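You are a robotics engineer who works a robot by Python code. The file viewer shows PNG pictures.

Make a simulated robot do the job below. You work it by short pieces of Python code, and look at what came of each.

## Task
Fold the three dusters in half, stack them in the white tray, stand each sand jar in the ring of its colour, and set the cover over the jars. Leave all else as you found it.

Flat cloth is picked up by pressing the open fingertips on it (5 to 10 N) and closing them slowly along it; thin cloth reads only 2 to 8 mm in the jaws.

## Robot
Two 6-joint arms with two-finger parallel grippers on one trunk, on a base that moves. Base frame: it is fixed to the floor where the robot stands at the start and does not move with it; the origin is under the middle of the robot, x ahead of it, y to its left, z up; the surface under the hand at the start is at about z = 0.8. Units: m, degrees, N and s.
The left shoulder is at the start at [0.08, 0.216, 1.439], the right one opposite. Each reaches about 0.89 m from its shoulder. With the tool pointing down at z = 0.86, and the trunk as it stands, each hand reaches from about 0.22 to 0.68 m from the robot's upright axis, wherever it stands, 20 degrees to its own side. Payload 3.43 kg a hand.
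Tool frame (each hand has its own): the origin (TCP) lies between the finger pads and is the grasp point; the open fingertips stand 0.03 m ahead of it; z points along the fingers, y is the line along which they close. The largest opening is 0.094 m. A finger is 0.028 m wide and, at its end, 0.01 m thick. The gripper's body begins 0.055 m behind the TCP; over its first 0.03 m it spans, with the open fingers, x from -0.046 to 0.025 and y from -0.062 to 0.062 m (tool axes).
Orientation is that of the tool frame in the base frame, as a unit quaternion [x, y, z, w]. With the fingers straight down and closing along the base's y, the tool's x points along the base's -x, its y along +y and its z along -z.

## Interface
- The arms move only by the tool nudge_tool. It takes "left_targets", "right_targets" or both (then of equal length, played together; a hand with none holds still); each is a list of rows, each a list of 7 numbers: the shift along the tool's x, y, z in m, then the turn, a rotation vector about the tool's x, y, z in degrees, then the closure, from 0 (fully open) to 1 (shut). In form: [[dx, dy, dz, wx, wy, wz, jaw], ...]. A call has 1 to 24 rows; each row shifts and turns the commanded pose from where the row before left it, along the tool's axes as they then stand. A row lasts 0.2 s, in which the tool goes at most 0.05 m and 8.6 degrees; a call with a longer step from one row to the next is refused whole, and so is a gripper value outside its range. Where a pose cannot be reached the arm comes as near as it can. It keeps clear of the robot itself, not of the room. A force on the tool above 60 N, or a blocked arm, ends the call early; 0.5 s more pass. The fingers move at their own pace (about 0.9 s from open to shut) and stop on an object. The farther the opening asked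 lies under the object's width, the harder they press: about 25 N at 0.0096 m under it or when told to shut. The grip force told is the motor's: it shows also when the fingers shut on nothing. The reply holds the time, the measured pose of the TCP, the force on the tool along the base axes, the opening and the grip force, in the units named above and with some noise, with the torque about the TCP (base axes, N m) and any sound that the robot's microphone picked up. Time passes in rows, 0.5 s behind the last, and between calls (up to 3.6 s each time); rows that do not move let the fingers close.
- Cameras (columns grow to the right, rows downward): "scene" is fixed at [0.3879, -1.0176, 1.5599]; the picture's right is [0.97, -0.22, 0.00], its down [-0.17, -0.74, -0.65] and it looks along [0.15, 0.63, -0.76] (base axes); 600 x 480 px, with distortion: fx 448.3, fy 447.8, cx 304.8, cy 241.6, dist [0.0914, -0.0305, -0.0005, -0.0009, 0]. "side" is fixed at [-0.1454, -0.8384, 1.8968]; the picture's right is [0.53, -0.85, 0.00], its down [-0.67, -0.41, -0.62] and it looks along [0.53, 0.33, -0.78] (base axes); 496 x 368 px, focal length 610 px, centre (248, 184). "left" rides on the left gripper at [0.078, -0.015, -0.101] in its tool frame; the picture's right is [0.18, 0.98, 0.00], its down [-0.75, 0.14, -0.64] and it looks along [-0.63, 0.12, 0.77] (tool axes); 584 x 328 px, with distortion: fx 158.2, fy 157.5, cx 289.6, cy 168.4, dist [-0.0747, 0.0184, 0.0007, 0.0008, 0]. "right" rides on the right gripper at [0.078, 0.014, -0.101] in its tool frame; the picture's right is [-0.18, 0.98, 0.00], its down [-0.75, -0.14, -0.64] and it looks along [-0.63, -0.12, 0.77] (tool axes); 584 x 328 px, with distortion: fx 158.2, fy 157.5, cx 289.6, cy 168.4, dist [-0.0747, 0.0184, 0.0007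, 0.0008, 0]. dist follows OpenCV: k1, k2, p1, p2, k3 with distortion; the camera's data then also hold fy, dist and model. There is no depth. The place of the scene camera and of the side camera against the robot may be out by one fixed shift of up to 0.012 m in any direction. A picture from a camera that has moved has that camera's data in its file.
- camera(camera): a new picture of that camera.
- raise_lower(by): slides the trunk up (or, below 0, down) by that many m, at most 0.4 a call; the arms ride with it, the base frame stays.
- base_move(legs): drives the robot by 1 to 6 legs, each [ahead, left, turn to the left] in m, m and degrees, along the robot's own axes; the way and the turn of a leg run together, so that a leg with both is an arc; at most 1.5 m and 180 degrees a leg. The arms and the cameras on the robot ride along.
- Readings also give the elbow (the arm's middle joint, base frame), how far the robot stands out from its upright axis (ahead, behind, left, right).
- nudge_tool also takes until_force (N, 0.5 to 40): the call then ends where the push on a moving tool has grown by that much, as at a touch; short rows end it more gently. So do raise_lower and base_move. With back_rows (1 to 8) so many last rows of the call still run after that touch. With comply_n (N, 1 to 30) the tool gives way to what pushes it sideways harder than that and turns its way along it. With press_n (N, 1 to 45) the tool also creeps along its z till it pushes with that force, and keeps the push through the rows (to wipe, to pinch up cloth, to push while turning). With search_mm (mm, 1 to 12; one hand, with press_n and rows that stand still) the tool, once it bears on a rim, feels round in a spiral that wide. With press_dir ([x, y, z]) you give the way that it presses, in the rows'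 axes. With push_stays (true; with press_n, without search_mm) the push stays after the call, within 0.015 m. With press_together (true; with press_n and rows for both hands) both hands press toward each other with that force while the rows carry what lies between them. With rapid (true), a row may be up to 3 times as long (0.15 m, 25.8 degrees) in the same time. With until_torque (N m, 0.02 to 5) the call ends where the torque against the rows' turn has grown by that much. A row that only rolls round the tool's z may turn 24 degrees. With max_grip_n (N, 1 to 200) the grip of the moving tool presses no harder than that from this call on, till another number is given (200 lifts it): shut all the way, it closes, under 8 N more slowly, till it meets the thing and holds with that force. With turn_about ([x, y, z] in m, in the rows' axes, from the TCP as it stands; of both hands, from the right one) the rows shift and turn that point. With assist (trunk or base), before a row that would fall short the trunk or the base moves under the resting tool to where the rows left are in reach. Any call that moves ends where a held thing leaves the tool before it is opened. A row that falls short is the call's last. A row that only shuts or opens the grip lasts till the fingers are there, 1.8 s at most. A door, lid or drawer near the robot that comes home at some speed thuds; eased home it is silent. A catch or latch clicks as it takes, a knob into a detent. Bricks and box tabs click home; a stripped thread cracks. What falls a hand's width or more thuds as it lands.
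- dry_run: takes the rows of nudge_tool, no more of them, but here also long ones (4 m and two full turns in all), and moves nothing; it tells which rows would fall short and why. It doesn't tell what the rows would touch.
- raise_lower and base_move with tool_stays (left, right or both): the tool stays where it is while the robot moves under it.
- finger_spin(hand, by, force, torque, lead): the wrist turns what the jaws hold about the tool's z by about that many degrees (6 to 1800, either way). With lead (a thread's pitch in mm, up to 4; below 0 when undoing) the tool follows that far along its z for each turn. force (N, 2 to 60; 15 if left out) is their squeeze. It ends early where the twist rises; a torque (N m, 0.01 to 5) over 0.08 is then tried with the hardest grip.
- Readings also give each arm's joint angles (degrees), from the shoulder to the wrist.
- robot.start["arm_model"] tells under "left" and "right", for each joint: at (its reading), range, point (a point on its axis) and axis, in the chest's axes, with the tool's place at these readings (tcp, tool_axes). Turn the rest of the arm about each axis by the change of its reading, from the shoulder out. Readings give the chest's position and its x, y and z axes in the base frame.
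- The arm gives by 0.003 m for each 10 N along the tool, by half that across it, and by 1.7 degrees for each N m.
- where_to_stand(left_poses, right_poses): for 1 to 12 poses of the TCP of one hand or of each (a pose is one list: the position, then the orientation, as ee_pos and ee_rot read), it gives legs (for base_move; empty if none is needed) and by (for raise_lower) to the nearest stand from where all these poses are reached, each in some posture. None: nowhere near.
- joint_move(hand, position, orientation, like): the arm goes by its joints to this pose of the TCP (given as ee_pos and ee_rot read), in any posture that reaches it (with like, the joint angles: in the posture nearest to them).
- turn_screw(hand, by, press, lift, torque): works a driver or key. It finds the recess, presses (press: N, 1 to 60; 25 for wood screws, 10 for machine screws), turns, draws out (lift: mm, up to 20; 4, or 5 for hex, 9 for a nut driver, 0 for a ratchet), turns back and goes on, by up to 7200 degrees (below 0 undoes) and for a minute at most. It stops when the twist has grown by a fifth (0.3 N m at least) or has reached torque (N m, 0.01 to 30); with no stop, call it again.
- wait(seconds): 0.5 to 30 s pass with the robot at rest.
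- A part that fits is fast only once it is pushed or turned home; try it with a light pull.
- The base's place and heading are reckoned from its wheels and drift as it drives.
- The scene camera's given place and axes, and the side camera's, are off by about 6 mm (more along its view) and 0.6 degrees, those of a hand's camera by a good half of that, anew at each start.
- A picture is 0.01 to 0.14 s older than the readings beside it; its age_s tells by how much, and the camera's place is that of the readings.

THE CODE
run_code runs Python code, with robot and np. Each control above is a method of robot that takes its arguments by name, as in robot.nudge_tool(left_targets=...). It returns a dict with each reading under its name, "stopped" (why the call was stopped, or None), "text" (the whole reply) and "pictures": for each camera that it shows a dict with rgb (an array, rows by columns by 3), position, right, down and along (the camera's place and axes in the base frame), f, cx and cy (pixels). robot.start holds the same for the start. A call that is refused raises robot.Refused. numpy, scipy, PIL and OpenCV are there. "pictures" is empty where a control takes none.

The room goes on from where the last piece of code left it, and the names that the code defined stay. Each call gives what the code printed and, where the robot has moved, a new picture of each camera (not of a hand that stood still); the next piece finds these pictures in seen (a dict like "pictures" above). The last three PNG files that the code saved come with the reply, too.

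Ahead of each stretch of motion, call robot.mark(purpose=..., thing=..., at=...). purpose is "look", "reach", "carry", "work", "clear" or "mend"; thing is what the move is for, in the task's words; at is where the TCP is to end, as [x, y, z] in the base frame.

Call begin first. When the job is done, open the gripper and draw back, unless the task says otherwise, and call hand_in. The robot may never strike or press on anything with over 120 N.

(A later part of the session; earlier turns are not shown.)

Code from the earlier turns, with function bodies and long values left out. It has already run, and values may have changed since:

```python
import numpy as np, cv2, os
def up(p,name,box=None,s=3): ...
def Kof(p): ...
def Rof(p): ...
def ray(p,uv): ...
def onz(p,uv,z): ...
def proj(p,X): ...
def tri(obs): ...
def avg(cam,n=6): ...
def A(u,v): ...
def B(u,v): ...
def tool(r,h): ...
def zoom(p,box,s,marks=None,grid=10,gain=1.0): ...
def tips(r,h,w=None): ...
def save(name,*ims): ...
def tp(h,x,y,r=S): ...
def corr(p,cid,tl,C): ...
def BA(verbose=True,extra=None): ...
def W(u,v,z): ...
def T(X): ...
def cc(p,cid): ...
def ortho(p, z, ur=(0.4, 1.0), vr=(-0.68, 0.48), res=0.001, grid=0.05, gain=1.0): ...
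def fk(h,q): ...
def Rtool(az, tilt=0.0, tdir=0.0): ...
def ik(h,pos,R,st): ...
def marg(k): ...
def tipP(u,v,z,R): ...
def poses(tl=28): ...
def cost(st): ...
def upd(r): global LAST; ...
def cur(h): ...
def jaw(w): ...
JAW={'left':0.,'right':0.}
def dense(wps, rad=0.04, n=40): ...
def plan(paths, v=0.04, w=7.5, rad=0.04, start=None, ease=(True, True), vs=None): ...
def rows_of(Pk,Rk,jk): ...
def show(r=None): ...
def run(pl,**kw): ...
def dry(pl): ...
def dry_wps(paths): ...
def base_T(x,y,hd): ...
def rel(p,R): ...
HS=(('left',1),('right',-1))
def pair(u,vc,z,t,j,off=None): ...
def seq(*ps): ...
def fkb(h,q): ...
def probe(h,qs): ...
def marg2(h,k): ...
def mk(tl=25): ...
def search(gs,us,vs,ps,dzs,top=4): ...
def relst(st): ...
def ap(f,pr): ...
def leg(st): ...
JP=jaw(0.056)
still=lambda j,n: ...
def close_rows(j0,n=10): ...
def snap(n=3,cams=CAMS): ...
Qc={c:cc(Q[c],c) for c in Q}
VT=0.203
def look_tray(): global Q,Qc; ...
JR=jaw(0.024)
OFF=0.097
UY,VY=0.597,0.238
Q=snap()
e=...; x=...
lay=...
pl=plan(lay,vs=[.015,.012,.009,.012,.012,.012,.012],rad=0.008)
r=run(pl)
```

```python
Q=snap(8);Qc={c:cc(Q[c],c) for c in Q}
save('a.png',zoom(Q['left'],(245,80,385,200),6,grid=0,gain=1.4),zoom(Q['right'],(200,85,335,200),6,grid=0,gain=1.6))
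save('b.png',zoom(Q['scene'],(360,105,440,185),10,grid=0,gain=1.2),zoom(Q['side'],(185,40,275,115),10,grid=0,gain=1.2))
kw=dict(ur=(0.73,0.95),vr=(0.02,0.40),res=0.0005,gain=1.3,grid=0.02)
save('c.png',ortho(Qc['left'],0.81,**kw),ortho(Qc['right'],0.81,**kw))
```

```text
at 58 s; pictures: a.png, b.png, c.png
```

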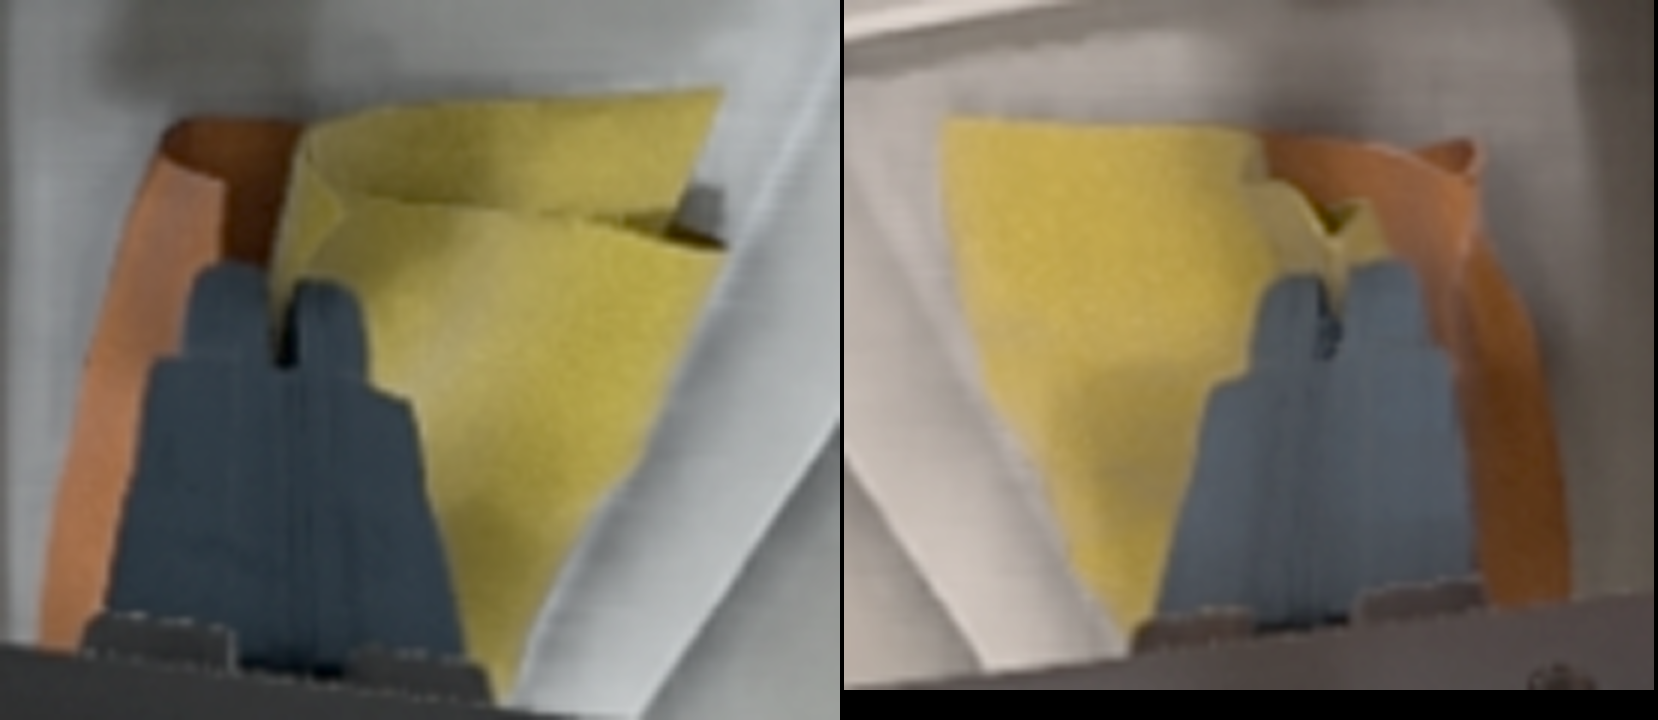

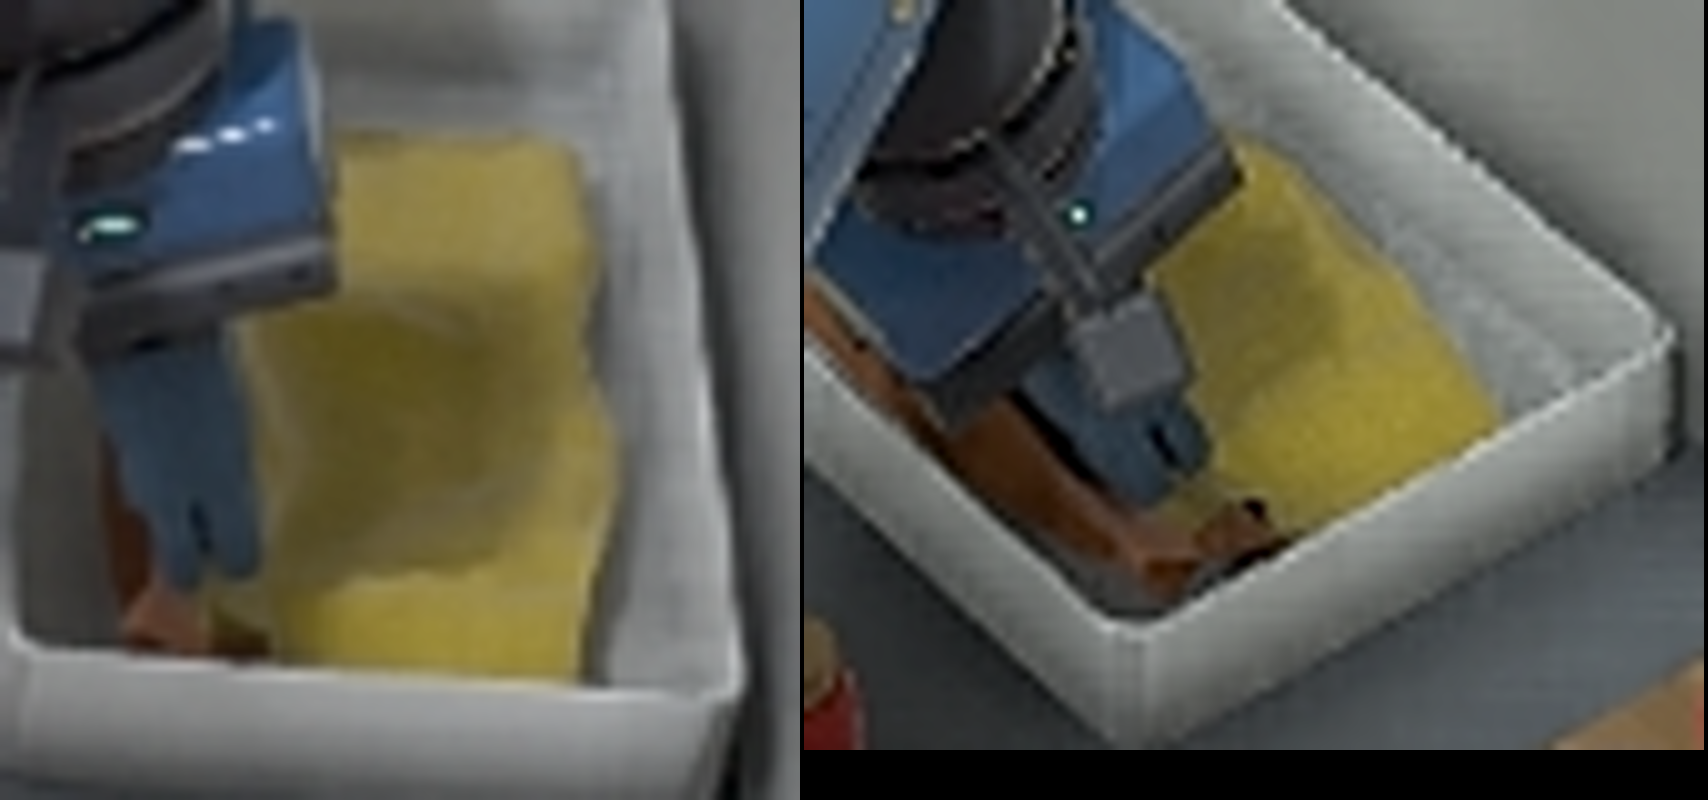

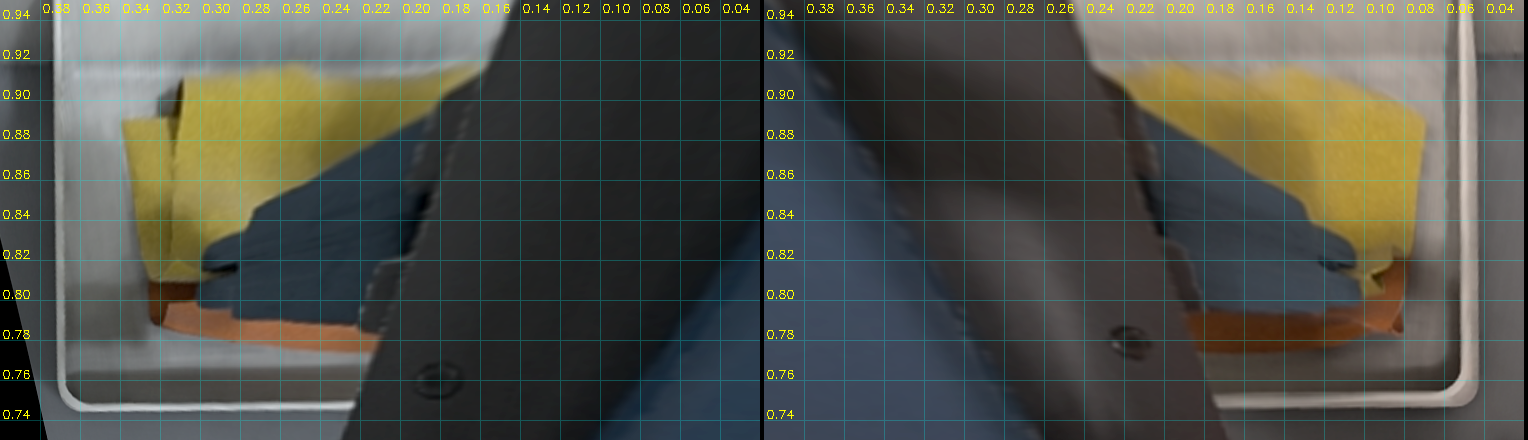

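```python
robot.mark(purpose='clear',thing='yellow duster',at=list(map(float,W(.775,VT,.93))))
r=upd(robot.nudge_tool(left_targets=still(JR,1),right_targets=still(JR,1))); JAW.update(left=JR,right=JR)
pl=plan(seq(pair(.797,VT,.858,20,JR),pair(.775,VT,.91,16,jaw(.04))),vs=[.014,.025],rad=0.02)
r=run(pl); show()
Q=snap(6);Qc={c:cc(Q[c],c) for c in Q}
save('a.png',zoom(Q['left'],(230,50,400,200),5,grid=0,gain=1.4),zoom(Q['right'],(180,50,350,200),5,grid=0,gain=1.6))
save('b.png',zoom(Q['scene'],(360,105,440,185),10,grid=0,gain=1.2),zoom(Q['side'],(165,25,275,115),9,grid=0,gain=1.2))
save('c.png',ortho(Qc['left'],0.812,**kw),ortho(Qc['right'],0.812,**kw))
```

```text
left tip [0.775  0.3002 0.9102] z [ 0.272 -0.003 -0.962] F [-1.6, 2.7, 1.2] w 0.0405 0.0 [-1.1, 16.3, 0.0, 86.7, 2.6, -87.4, -98.6]
right tip [0.7739 0.1061 0.9106] z [ 0.28   0.002 -0.96 ] F [-0.9, -0.1, 0.1] w 0.0404 0.0 [-28.9, 20.1, 0.0, 81.0, -10.0, -88.3, -52.0]
t 61.8 stopped None chest [0.2086, -0.0695, 1.4389] base [0.2099, -0.0672, -9.9]
TEXT: ["left joints allow a turn about the tool's z of: [70.0, -270.0]", "right joints allow a turn about the tool's z of: [220.0, -120.0]"]
at 62 s; pictures: scene, right, left, side, a.png, b.png, c.png
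```

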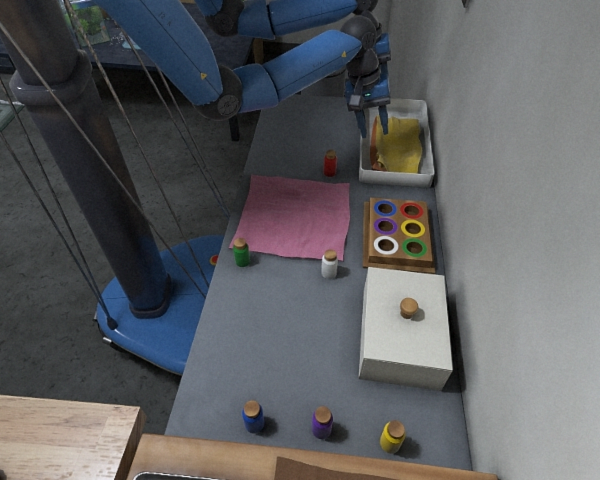

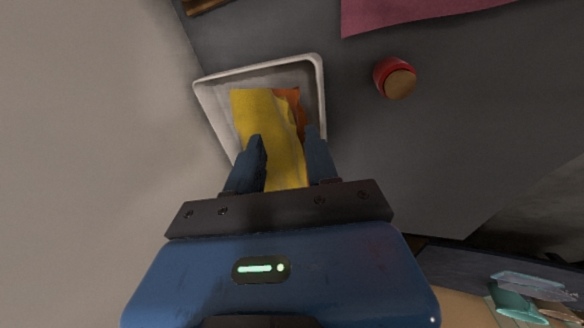

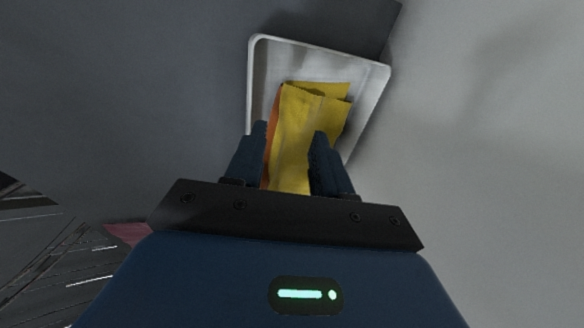

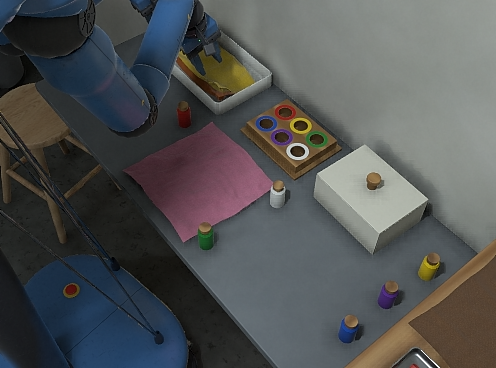

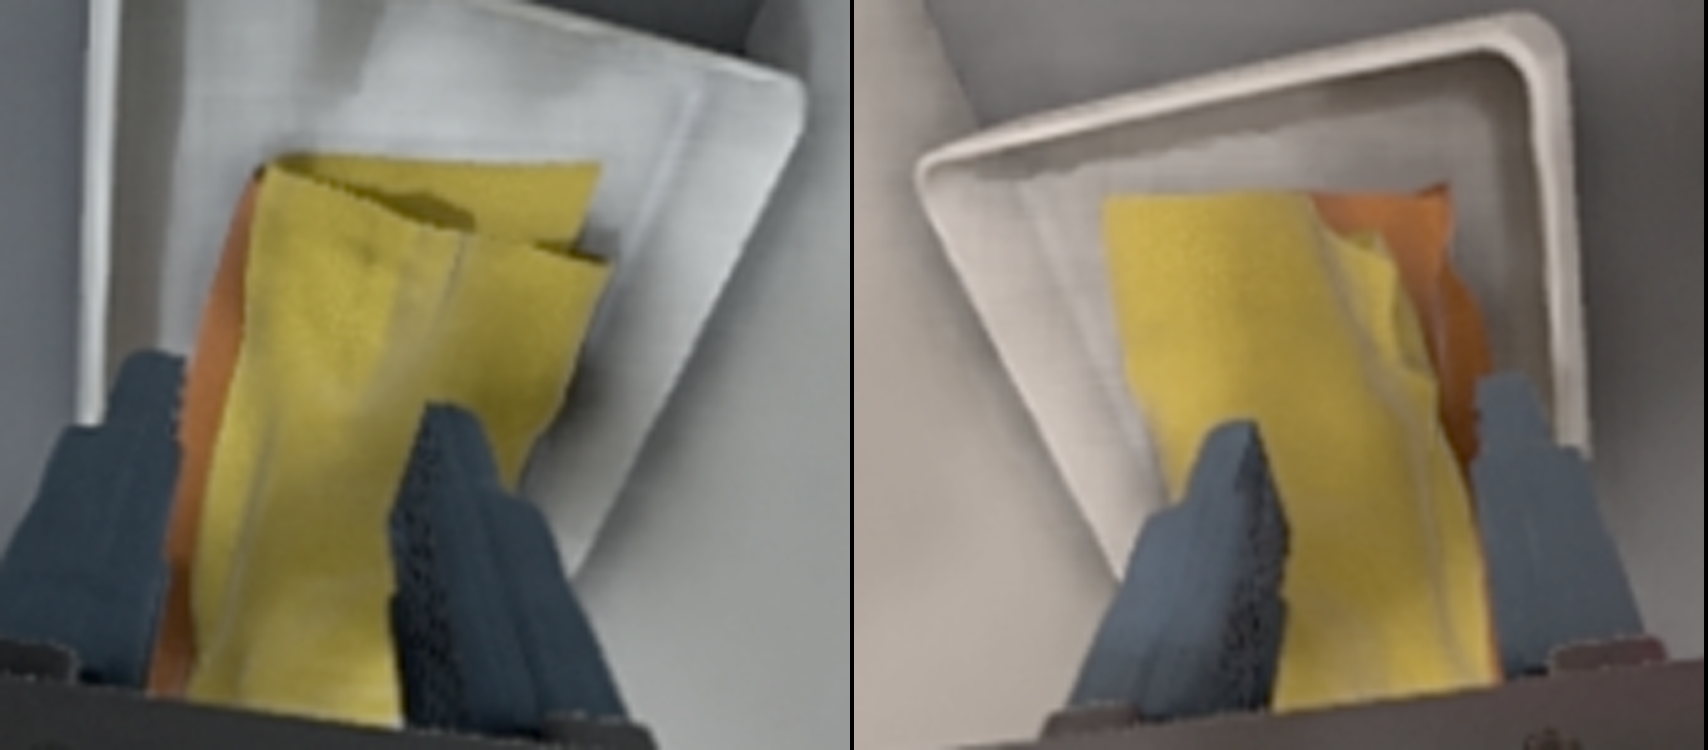

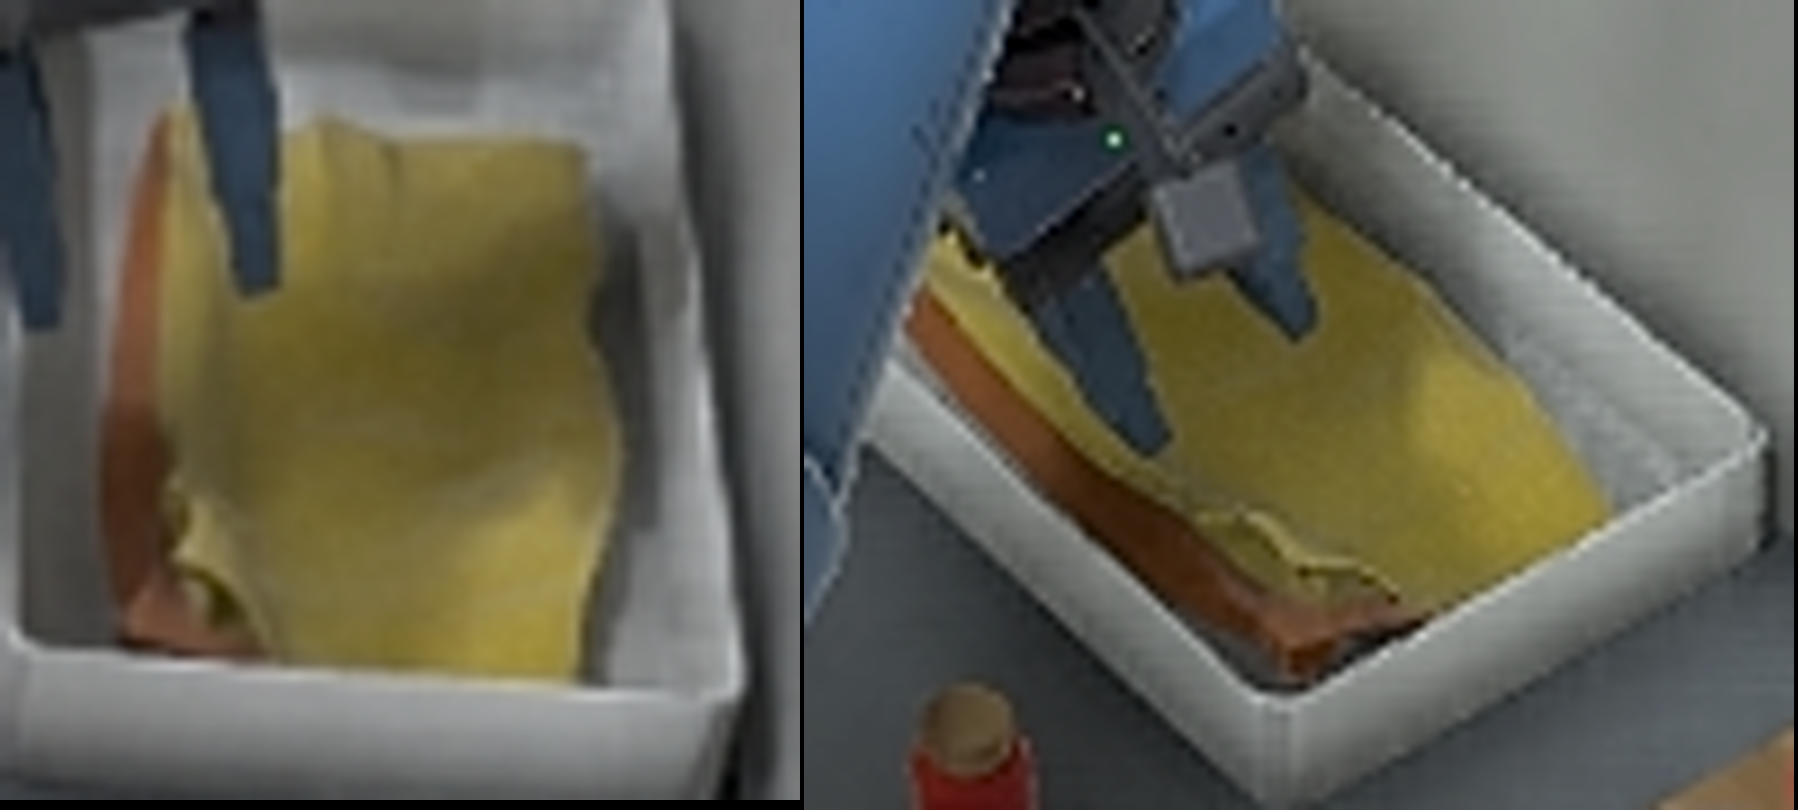

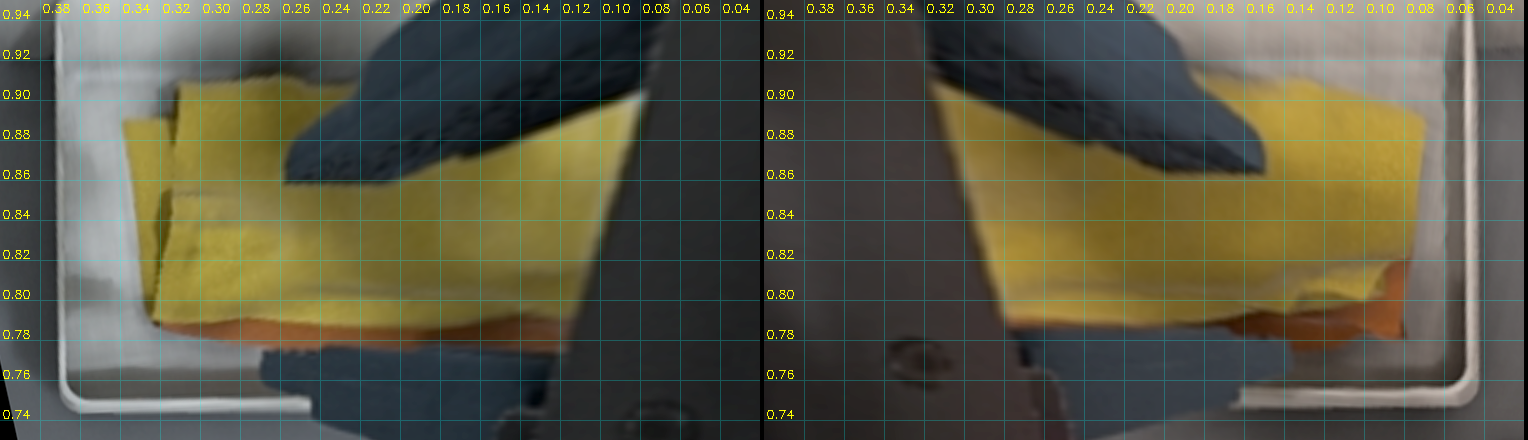

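```python
UP,VP=0.602,-0.089
def pairS(u,vc,z,t,j,sk):
    return {h:(tipP(u+sg*sk,vc+sg*OFF,z,Rtool(90*sg,t)),Rtool(90*sg,t),j) for h,sg in HS}
SK=0.007
robot.mark(purpose='reach',thing='pink duster',at=list(map(float,W(UP,VP,.89))))
pl=plan(seq(pair(.72,.14,.925,11,JP),pairS(.615,-.06,.905,1,JP,SK),pairS(UP,VP,.86,0,JP,SK)),vs=[.04,.04,.025],rad=0.04)
print(len(pl['left'][0]),dry(pl))
r=run(pl); show()
Q=snap(5);Qc={c:cc(Q[c],c) for c in Q}
kw2=dict(ur=(0.44,0.80),vr=(-0.28,0.10),res=0.0005,gain=1.2,grid=0.02)
save('a.png',ortho(Qc['left'],0.803,**kw2),ortho(Qc['right'],0.803,**kw2))
save('b.png',zoom(Q['scene'],(360,105,440,185),10,grid=0,gain=1.2),zoom(Q['side'],(155,20,275,115),8,grid=0,gain=1.2))
```

```text
12 every row is in reach
left tip [0.6095 0.0089 0.8587] z [ 0.006  0.005 -1.   ] F [-1.2, 1.0, 0.6] w 0.0565 0.1 [-42.6, 8.9, 0.0, 89.0, -0.4, -97.8, -57.1]
right tip [ 0.5958 -0.1871  0.8594] z [-0.002  0.001 -1.   ] F [-0.6, 1.5, -0.2] w 0.0558 0.0 [8.5, -15.1, 0.0, 114.4, 0.1, -99.5, -88.9]
t 65.0 stopped None chest [0.2084, -0.0698, 1.4389] base [0.2099, -0.0672, -9.9]
TEXT: ["left joints allow a turn about the tool's z of: [110.0, -230.0]", "right joints allow a turn about the tool's z of: [260.0, -80.0]"]
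at 65 s; pictures: scene, right, left, side, a.png, b.png
```

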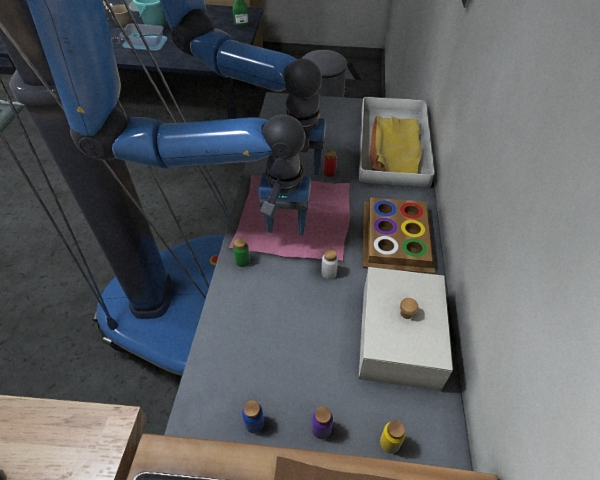

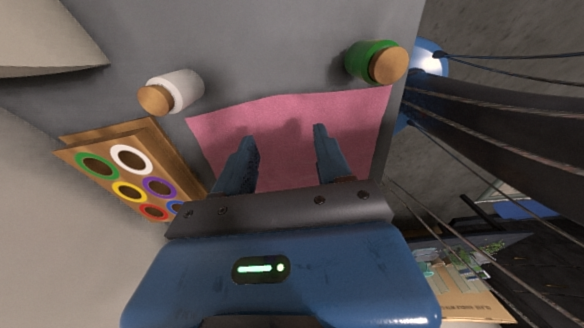

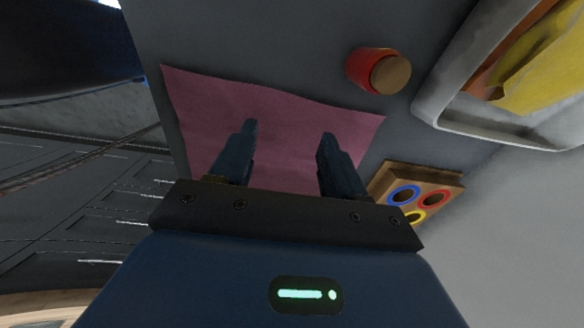

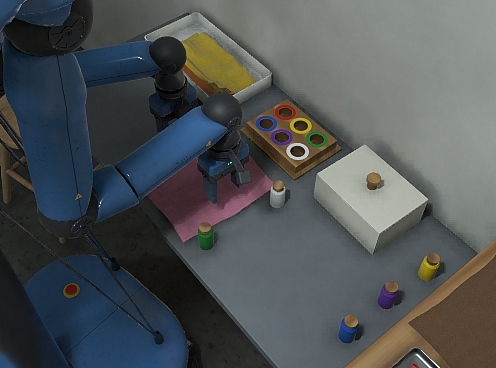

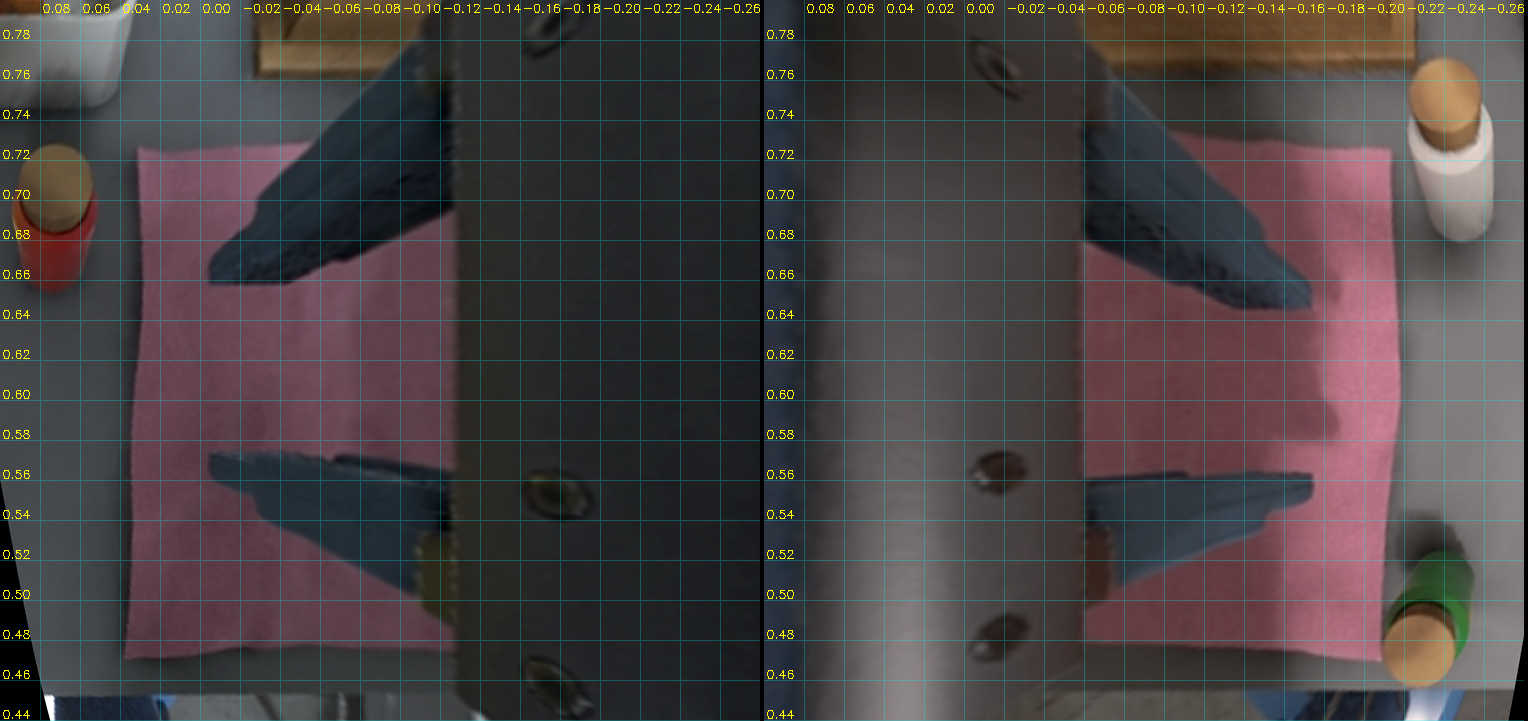

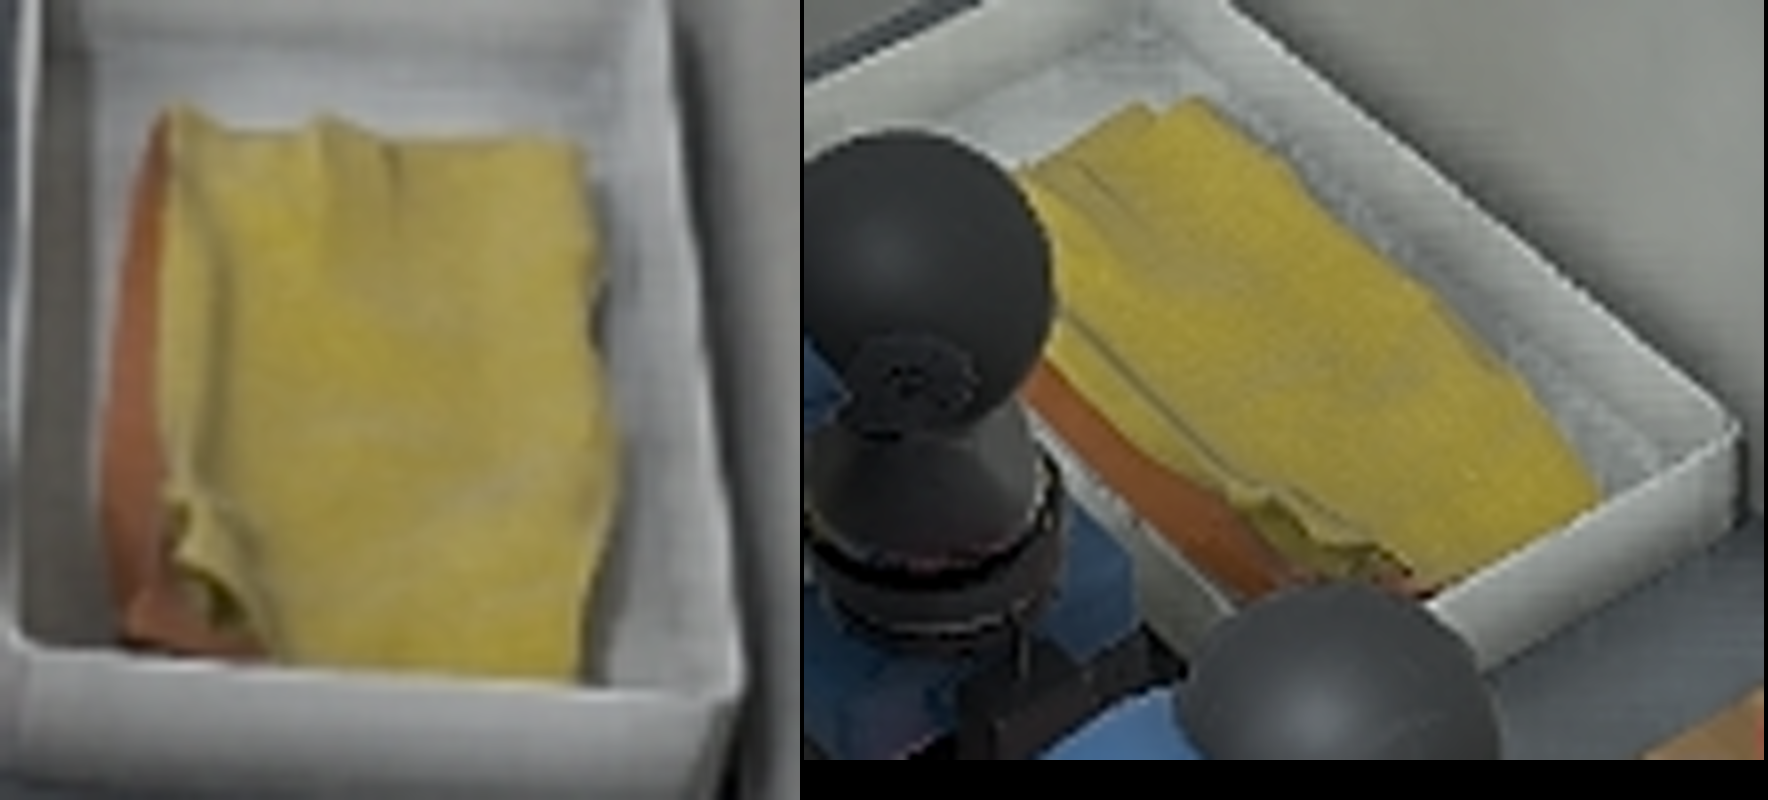

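```python
save('b.png',zoom(Q['left'],(440,0,584,150),6,grid=0,gain=1.6))
UP,VP=0.599,-0.0925
robot.mark(purpose='reach',thing='pink duster',at=list(map(float,W(UP,VP,.831))))
r=run(plan(seq(pairS(UP,VP,.83,0,JP,SK),pairS(UP,VP,.807,0,JP,SK)),vs=[.02,.015],rad=0.01))
r=upd(robot.nudge_tool(left_targets=still(JP,8),right_targets=still(JP,8),press_n=8)); show()
if min(r['left_wrist_force'][2],r['right_wrist_force'][2])>5:
    robot.mark(purpose='work',thing='pink duster',at=list(map(float,W(UP,VP,.831))))
    r=upd(robot.nudge_tool(left_targets=close_rows(JP,7),right_targets=close_rows(JP,7),press_n=7.5)); JAW.update(left=1.,right=1.); show()
Q=snap()
save('a.png',zoom(Q['left'],(140,50,420,210),3,grid=0,gain=1.6),zoom(Q['right'],(160,50,420,210),3,grid=0,gain=1.6))
save('c.png',zoom(Q['left'],(440,0,584,200),5,grid=0,gain=1.6))
```

```text
left tip [0.6063 0.0042 0.8014] z [-0.002 -0.003 -1.   ] F [-1.0, 1.0, 8.2] w 0.0565 0.0 [-43.0, 9.9, 0.0, 77.4, 0.2, -87.3, -57.1]
right tip [ 0.5916 -0.1888  0.8014] z [ 0.  0. -1.] F [-0.7, -0.8, 7.7] w 0.0558 0.0 [8.8, -15.2, 0.0, 104.0, 0.0, -88.9, -88.8]
t 68.2 stopped None chest [0.2071, -0.0686, 1.439] base [0.2099, -0.0672, -9.9]
TEXT: ["left joints allow a turn about the tool's z of: [110.0, -230.0]", "right joints allow a turn about the tool's z of: [260.0, -80.0]"]
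left tip [0.6055 0.0036 0.8015] z [ 0.004 -0.005 -1.   ] F [-2.1, -0.4, 7.5] w 0.0093 25.5 [-43.2, 9.6, 0.0, 77.8, 0.2, -87.1, -57.1]
right tip [ 0.5916 -0.1883  0.8015] z [-0.001 -0.002 -1.   ] F [-0.9, 2.4, 5.5] w 0.0032 25.6 [8.6, -15.2, 0.0, 104.0, -0.1, -89.0, -88.3]
t 72.0 stopped None chest [0.207, -0.0686, 1.4389] base [0.2099, -0.0672, -9.9]
TEXT: ["left joints allow a turn about the tool's z of: [110.0, -230.0]", "right joints allow a turn about the tool's z of: [260.0, -80.0]"]
at 72 s; pictures: scene, right, left, side, b.png, a.png, c.png
```

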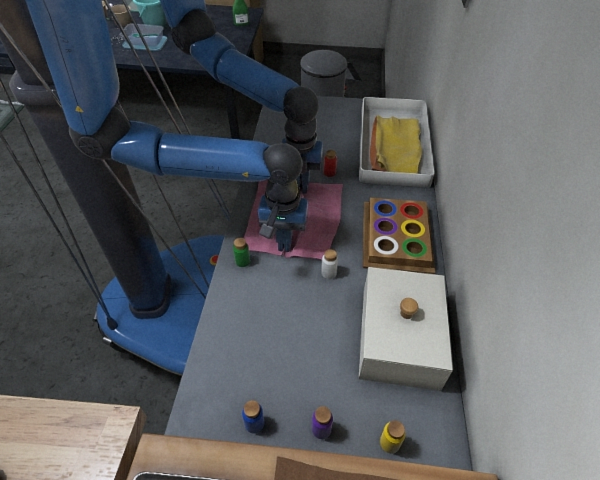

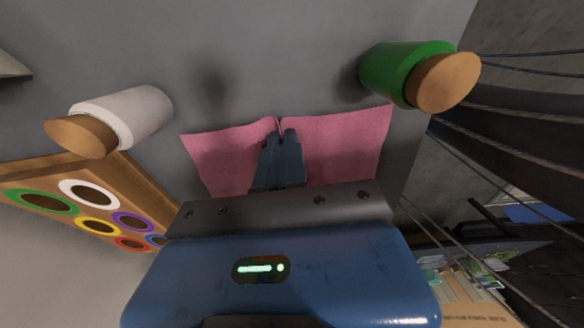

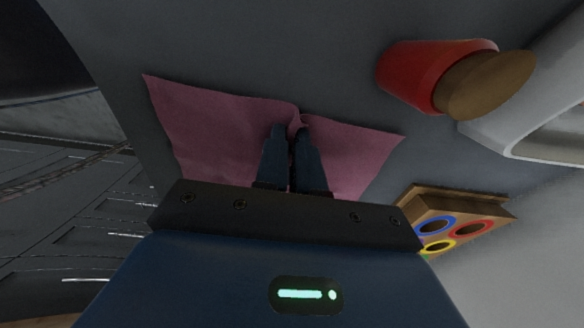

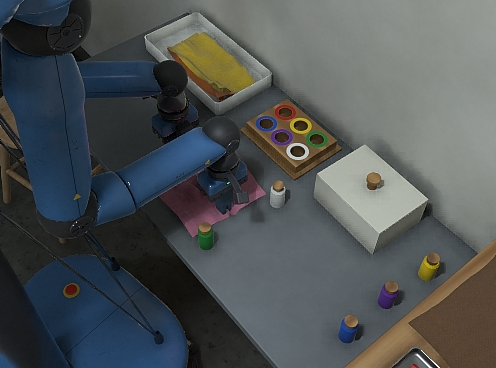

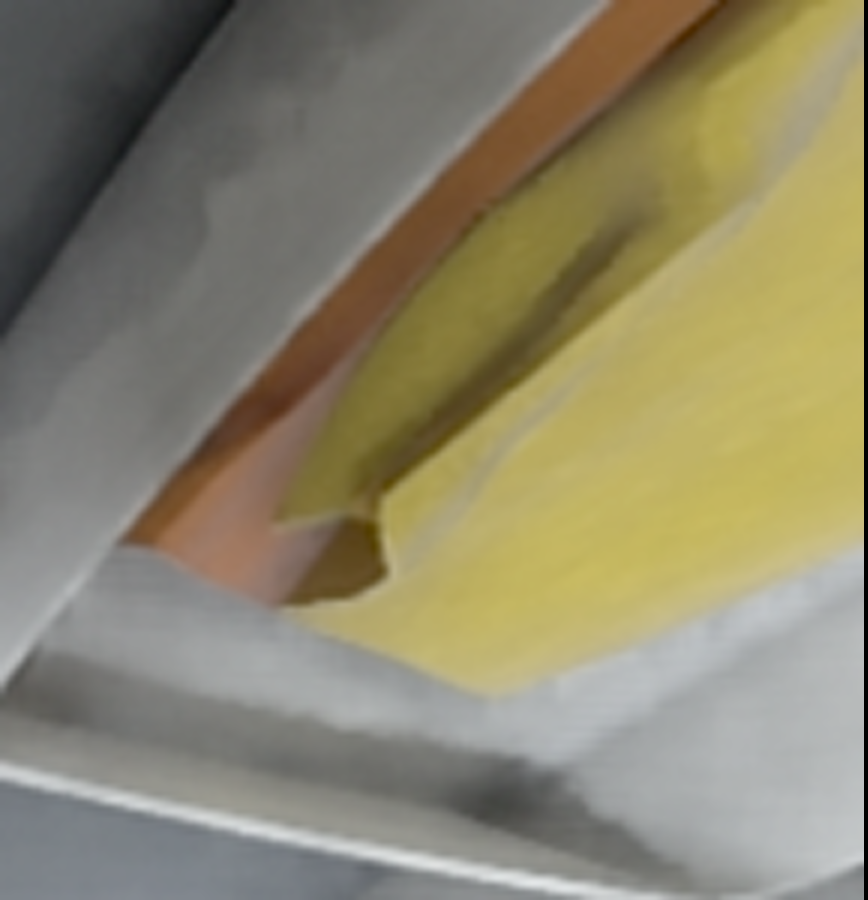

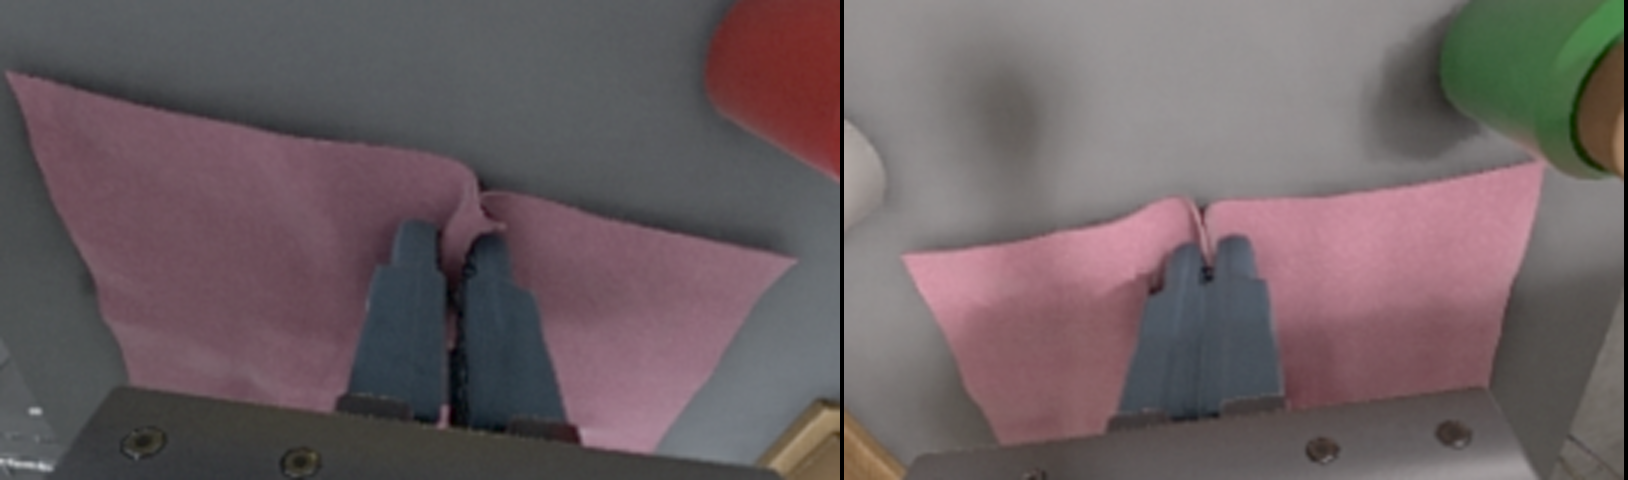

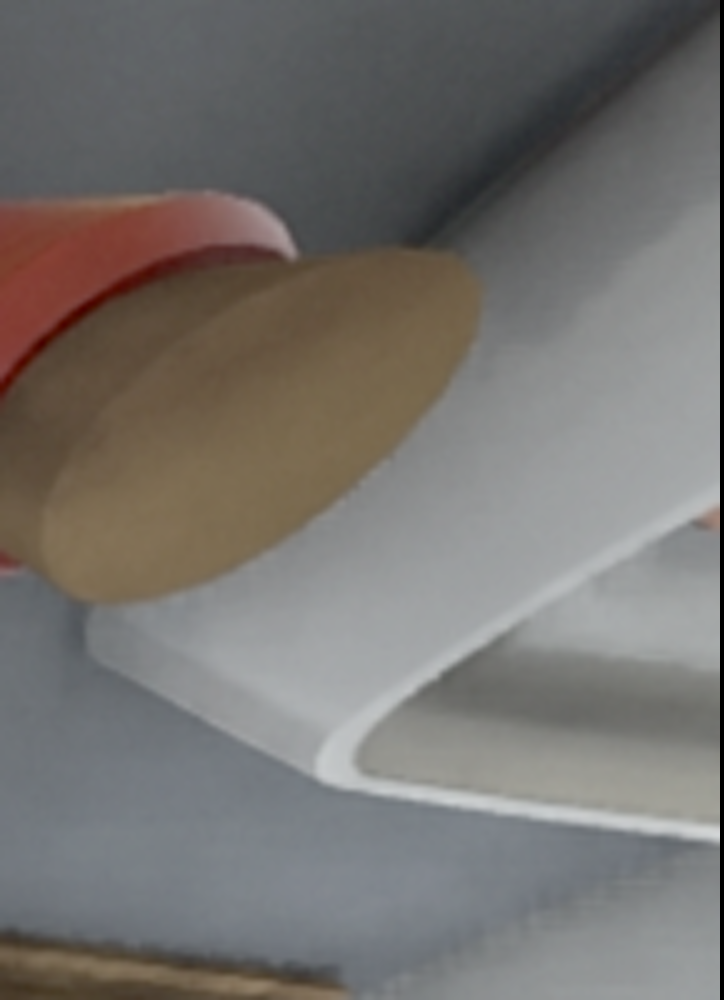

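```python
robot.mark(purpose='work',thing='fold pink duster',at=list(map(float,W(.85,VT,1.01))))
pl=plan(seq(pairS(UP,VP,.808,0,1,SK),pairS(UP+.003,VP,.90,6,1,SK*.6),pair(.70,VP+.01,.995,22,1),pair(.80,.10,.997,26,1),pair(.865,VT,.988,28,1)),vs=[.004,.02,.027,.033,.03],rad=0.04)
t=dry(pl);print(len(pl['left'][0]),t)
if 'every' in t:
    r=run(pl); show(); look_tray()
```

```text
25 every row is in reach
left tip [0.8654 0.3028 0.9832] z [ 0.463  0.    -0.886] F [-1.5, -1.0, 0.2] w 0.0092 25.0 [-1.7, 25.0, 0.0, 83.5, 3.9, -81.2, -97.8]
right tip [0.8646 0.1084 0.9879] z [ 0.469  0.01  -0.883] F [0.0, 2.3, -0.2] w 0.003 24.8 [-25.7, 27.6, 0.0, 80.1, -15.4, -84.1, -56.3]
t 77.2 stopped None chest [0.2093, -0.0691, 1.4389] base [0.21, -0.0672, -9.9]
TEXT: ["left joints allow a turn about the tool's z of: [70.0, -270.0]", "right joints allow a turn about the tool's z of: [220.0, -110.0]"]
at 78 s; pictures: scene, right, left, side, a.png, b.png
```

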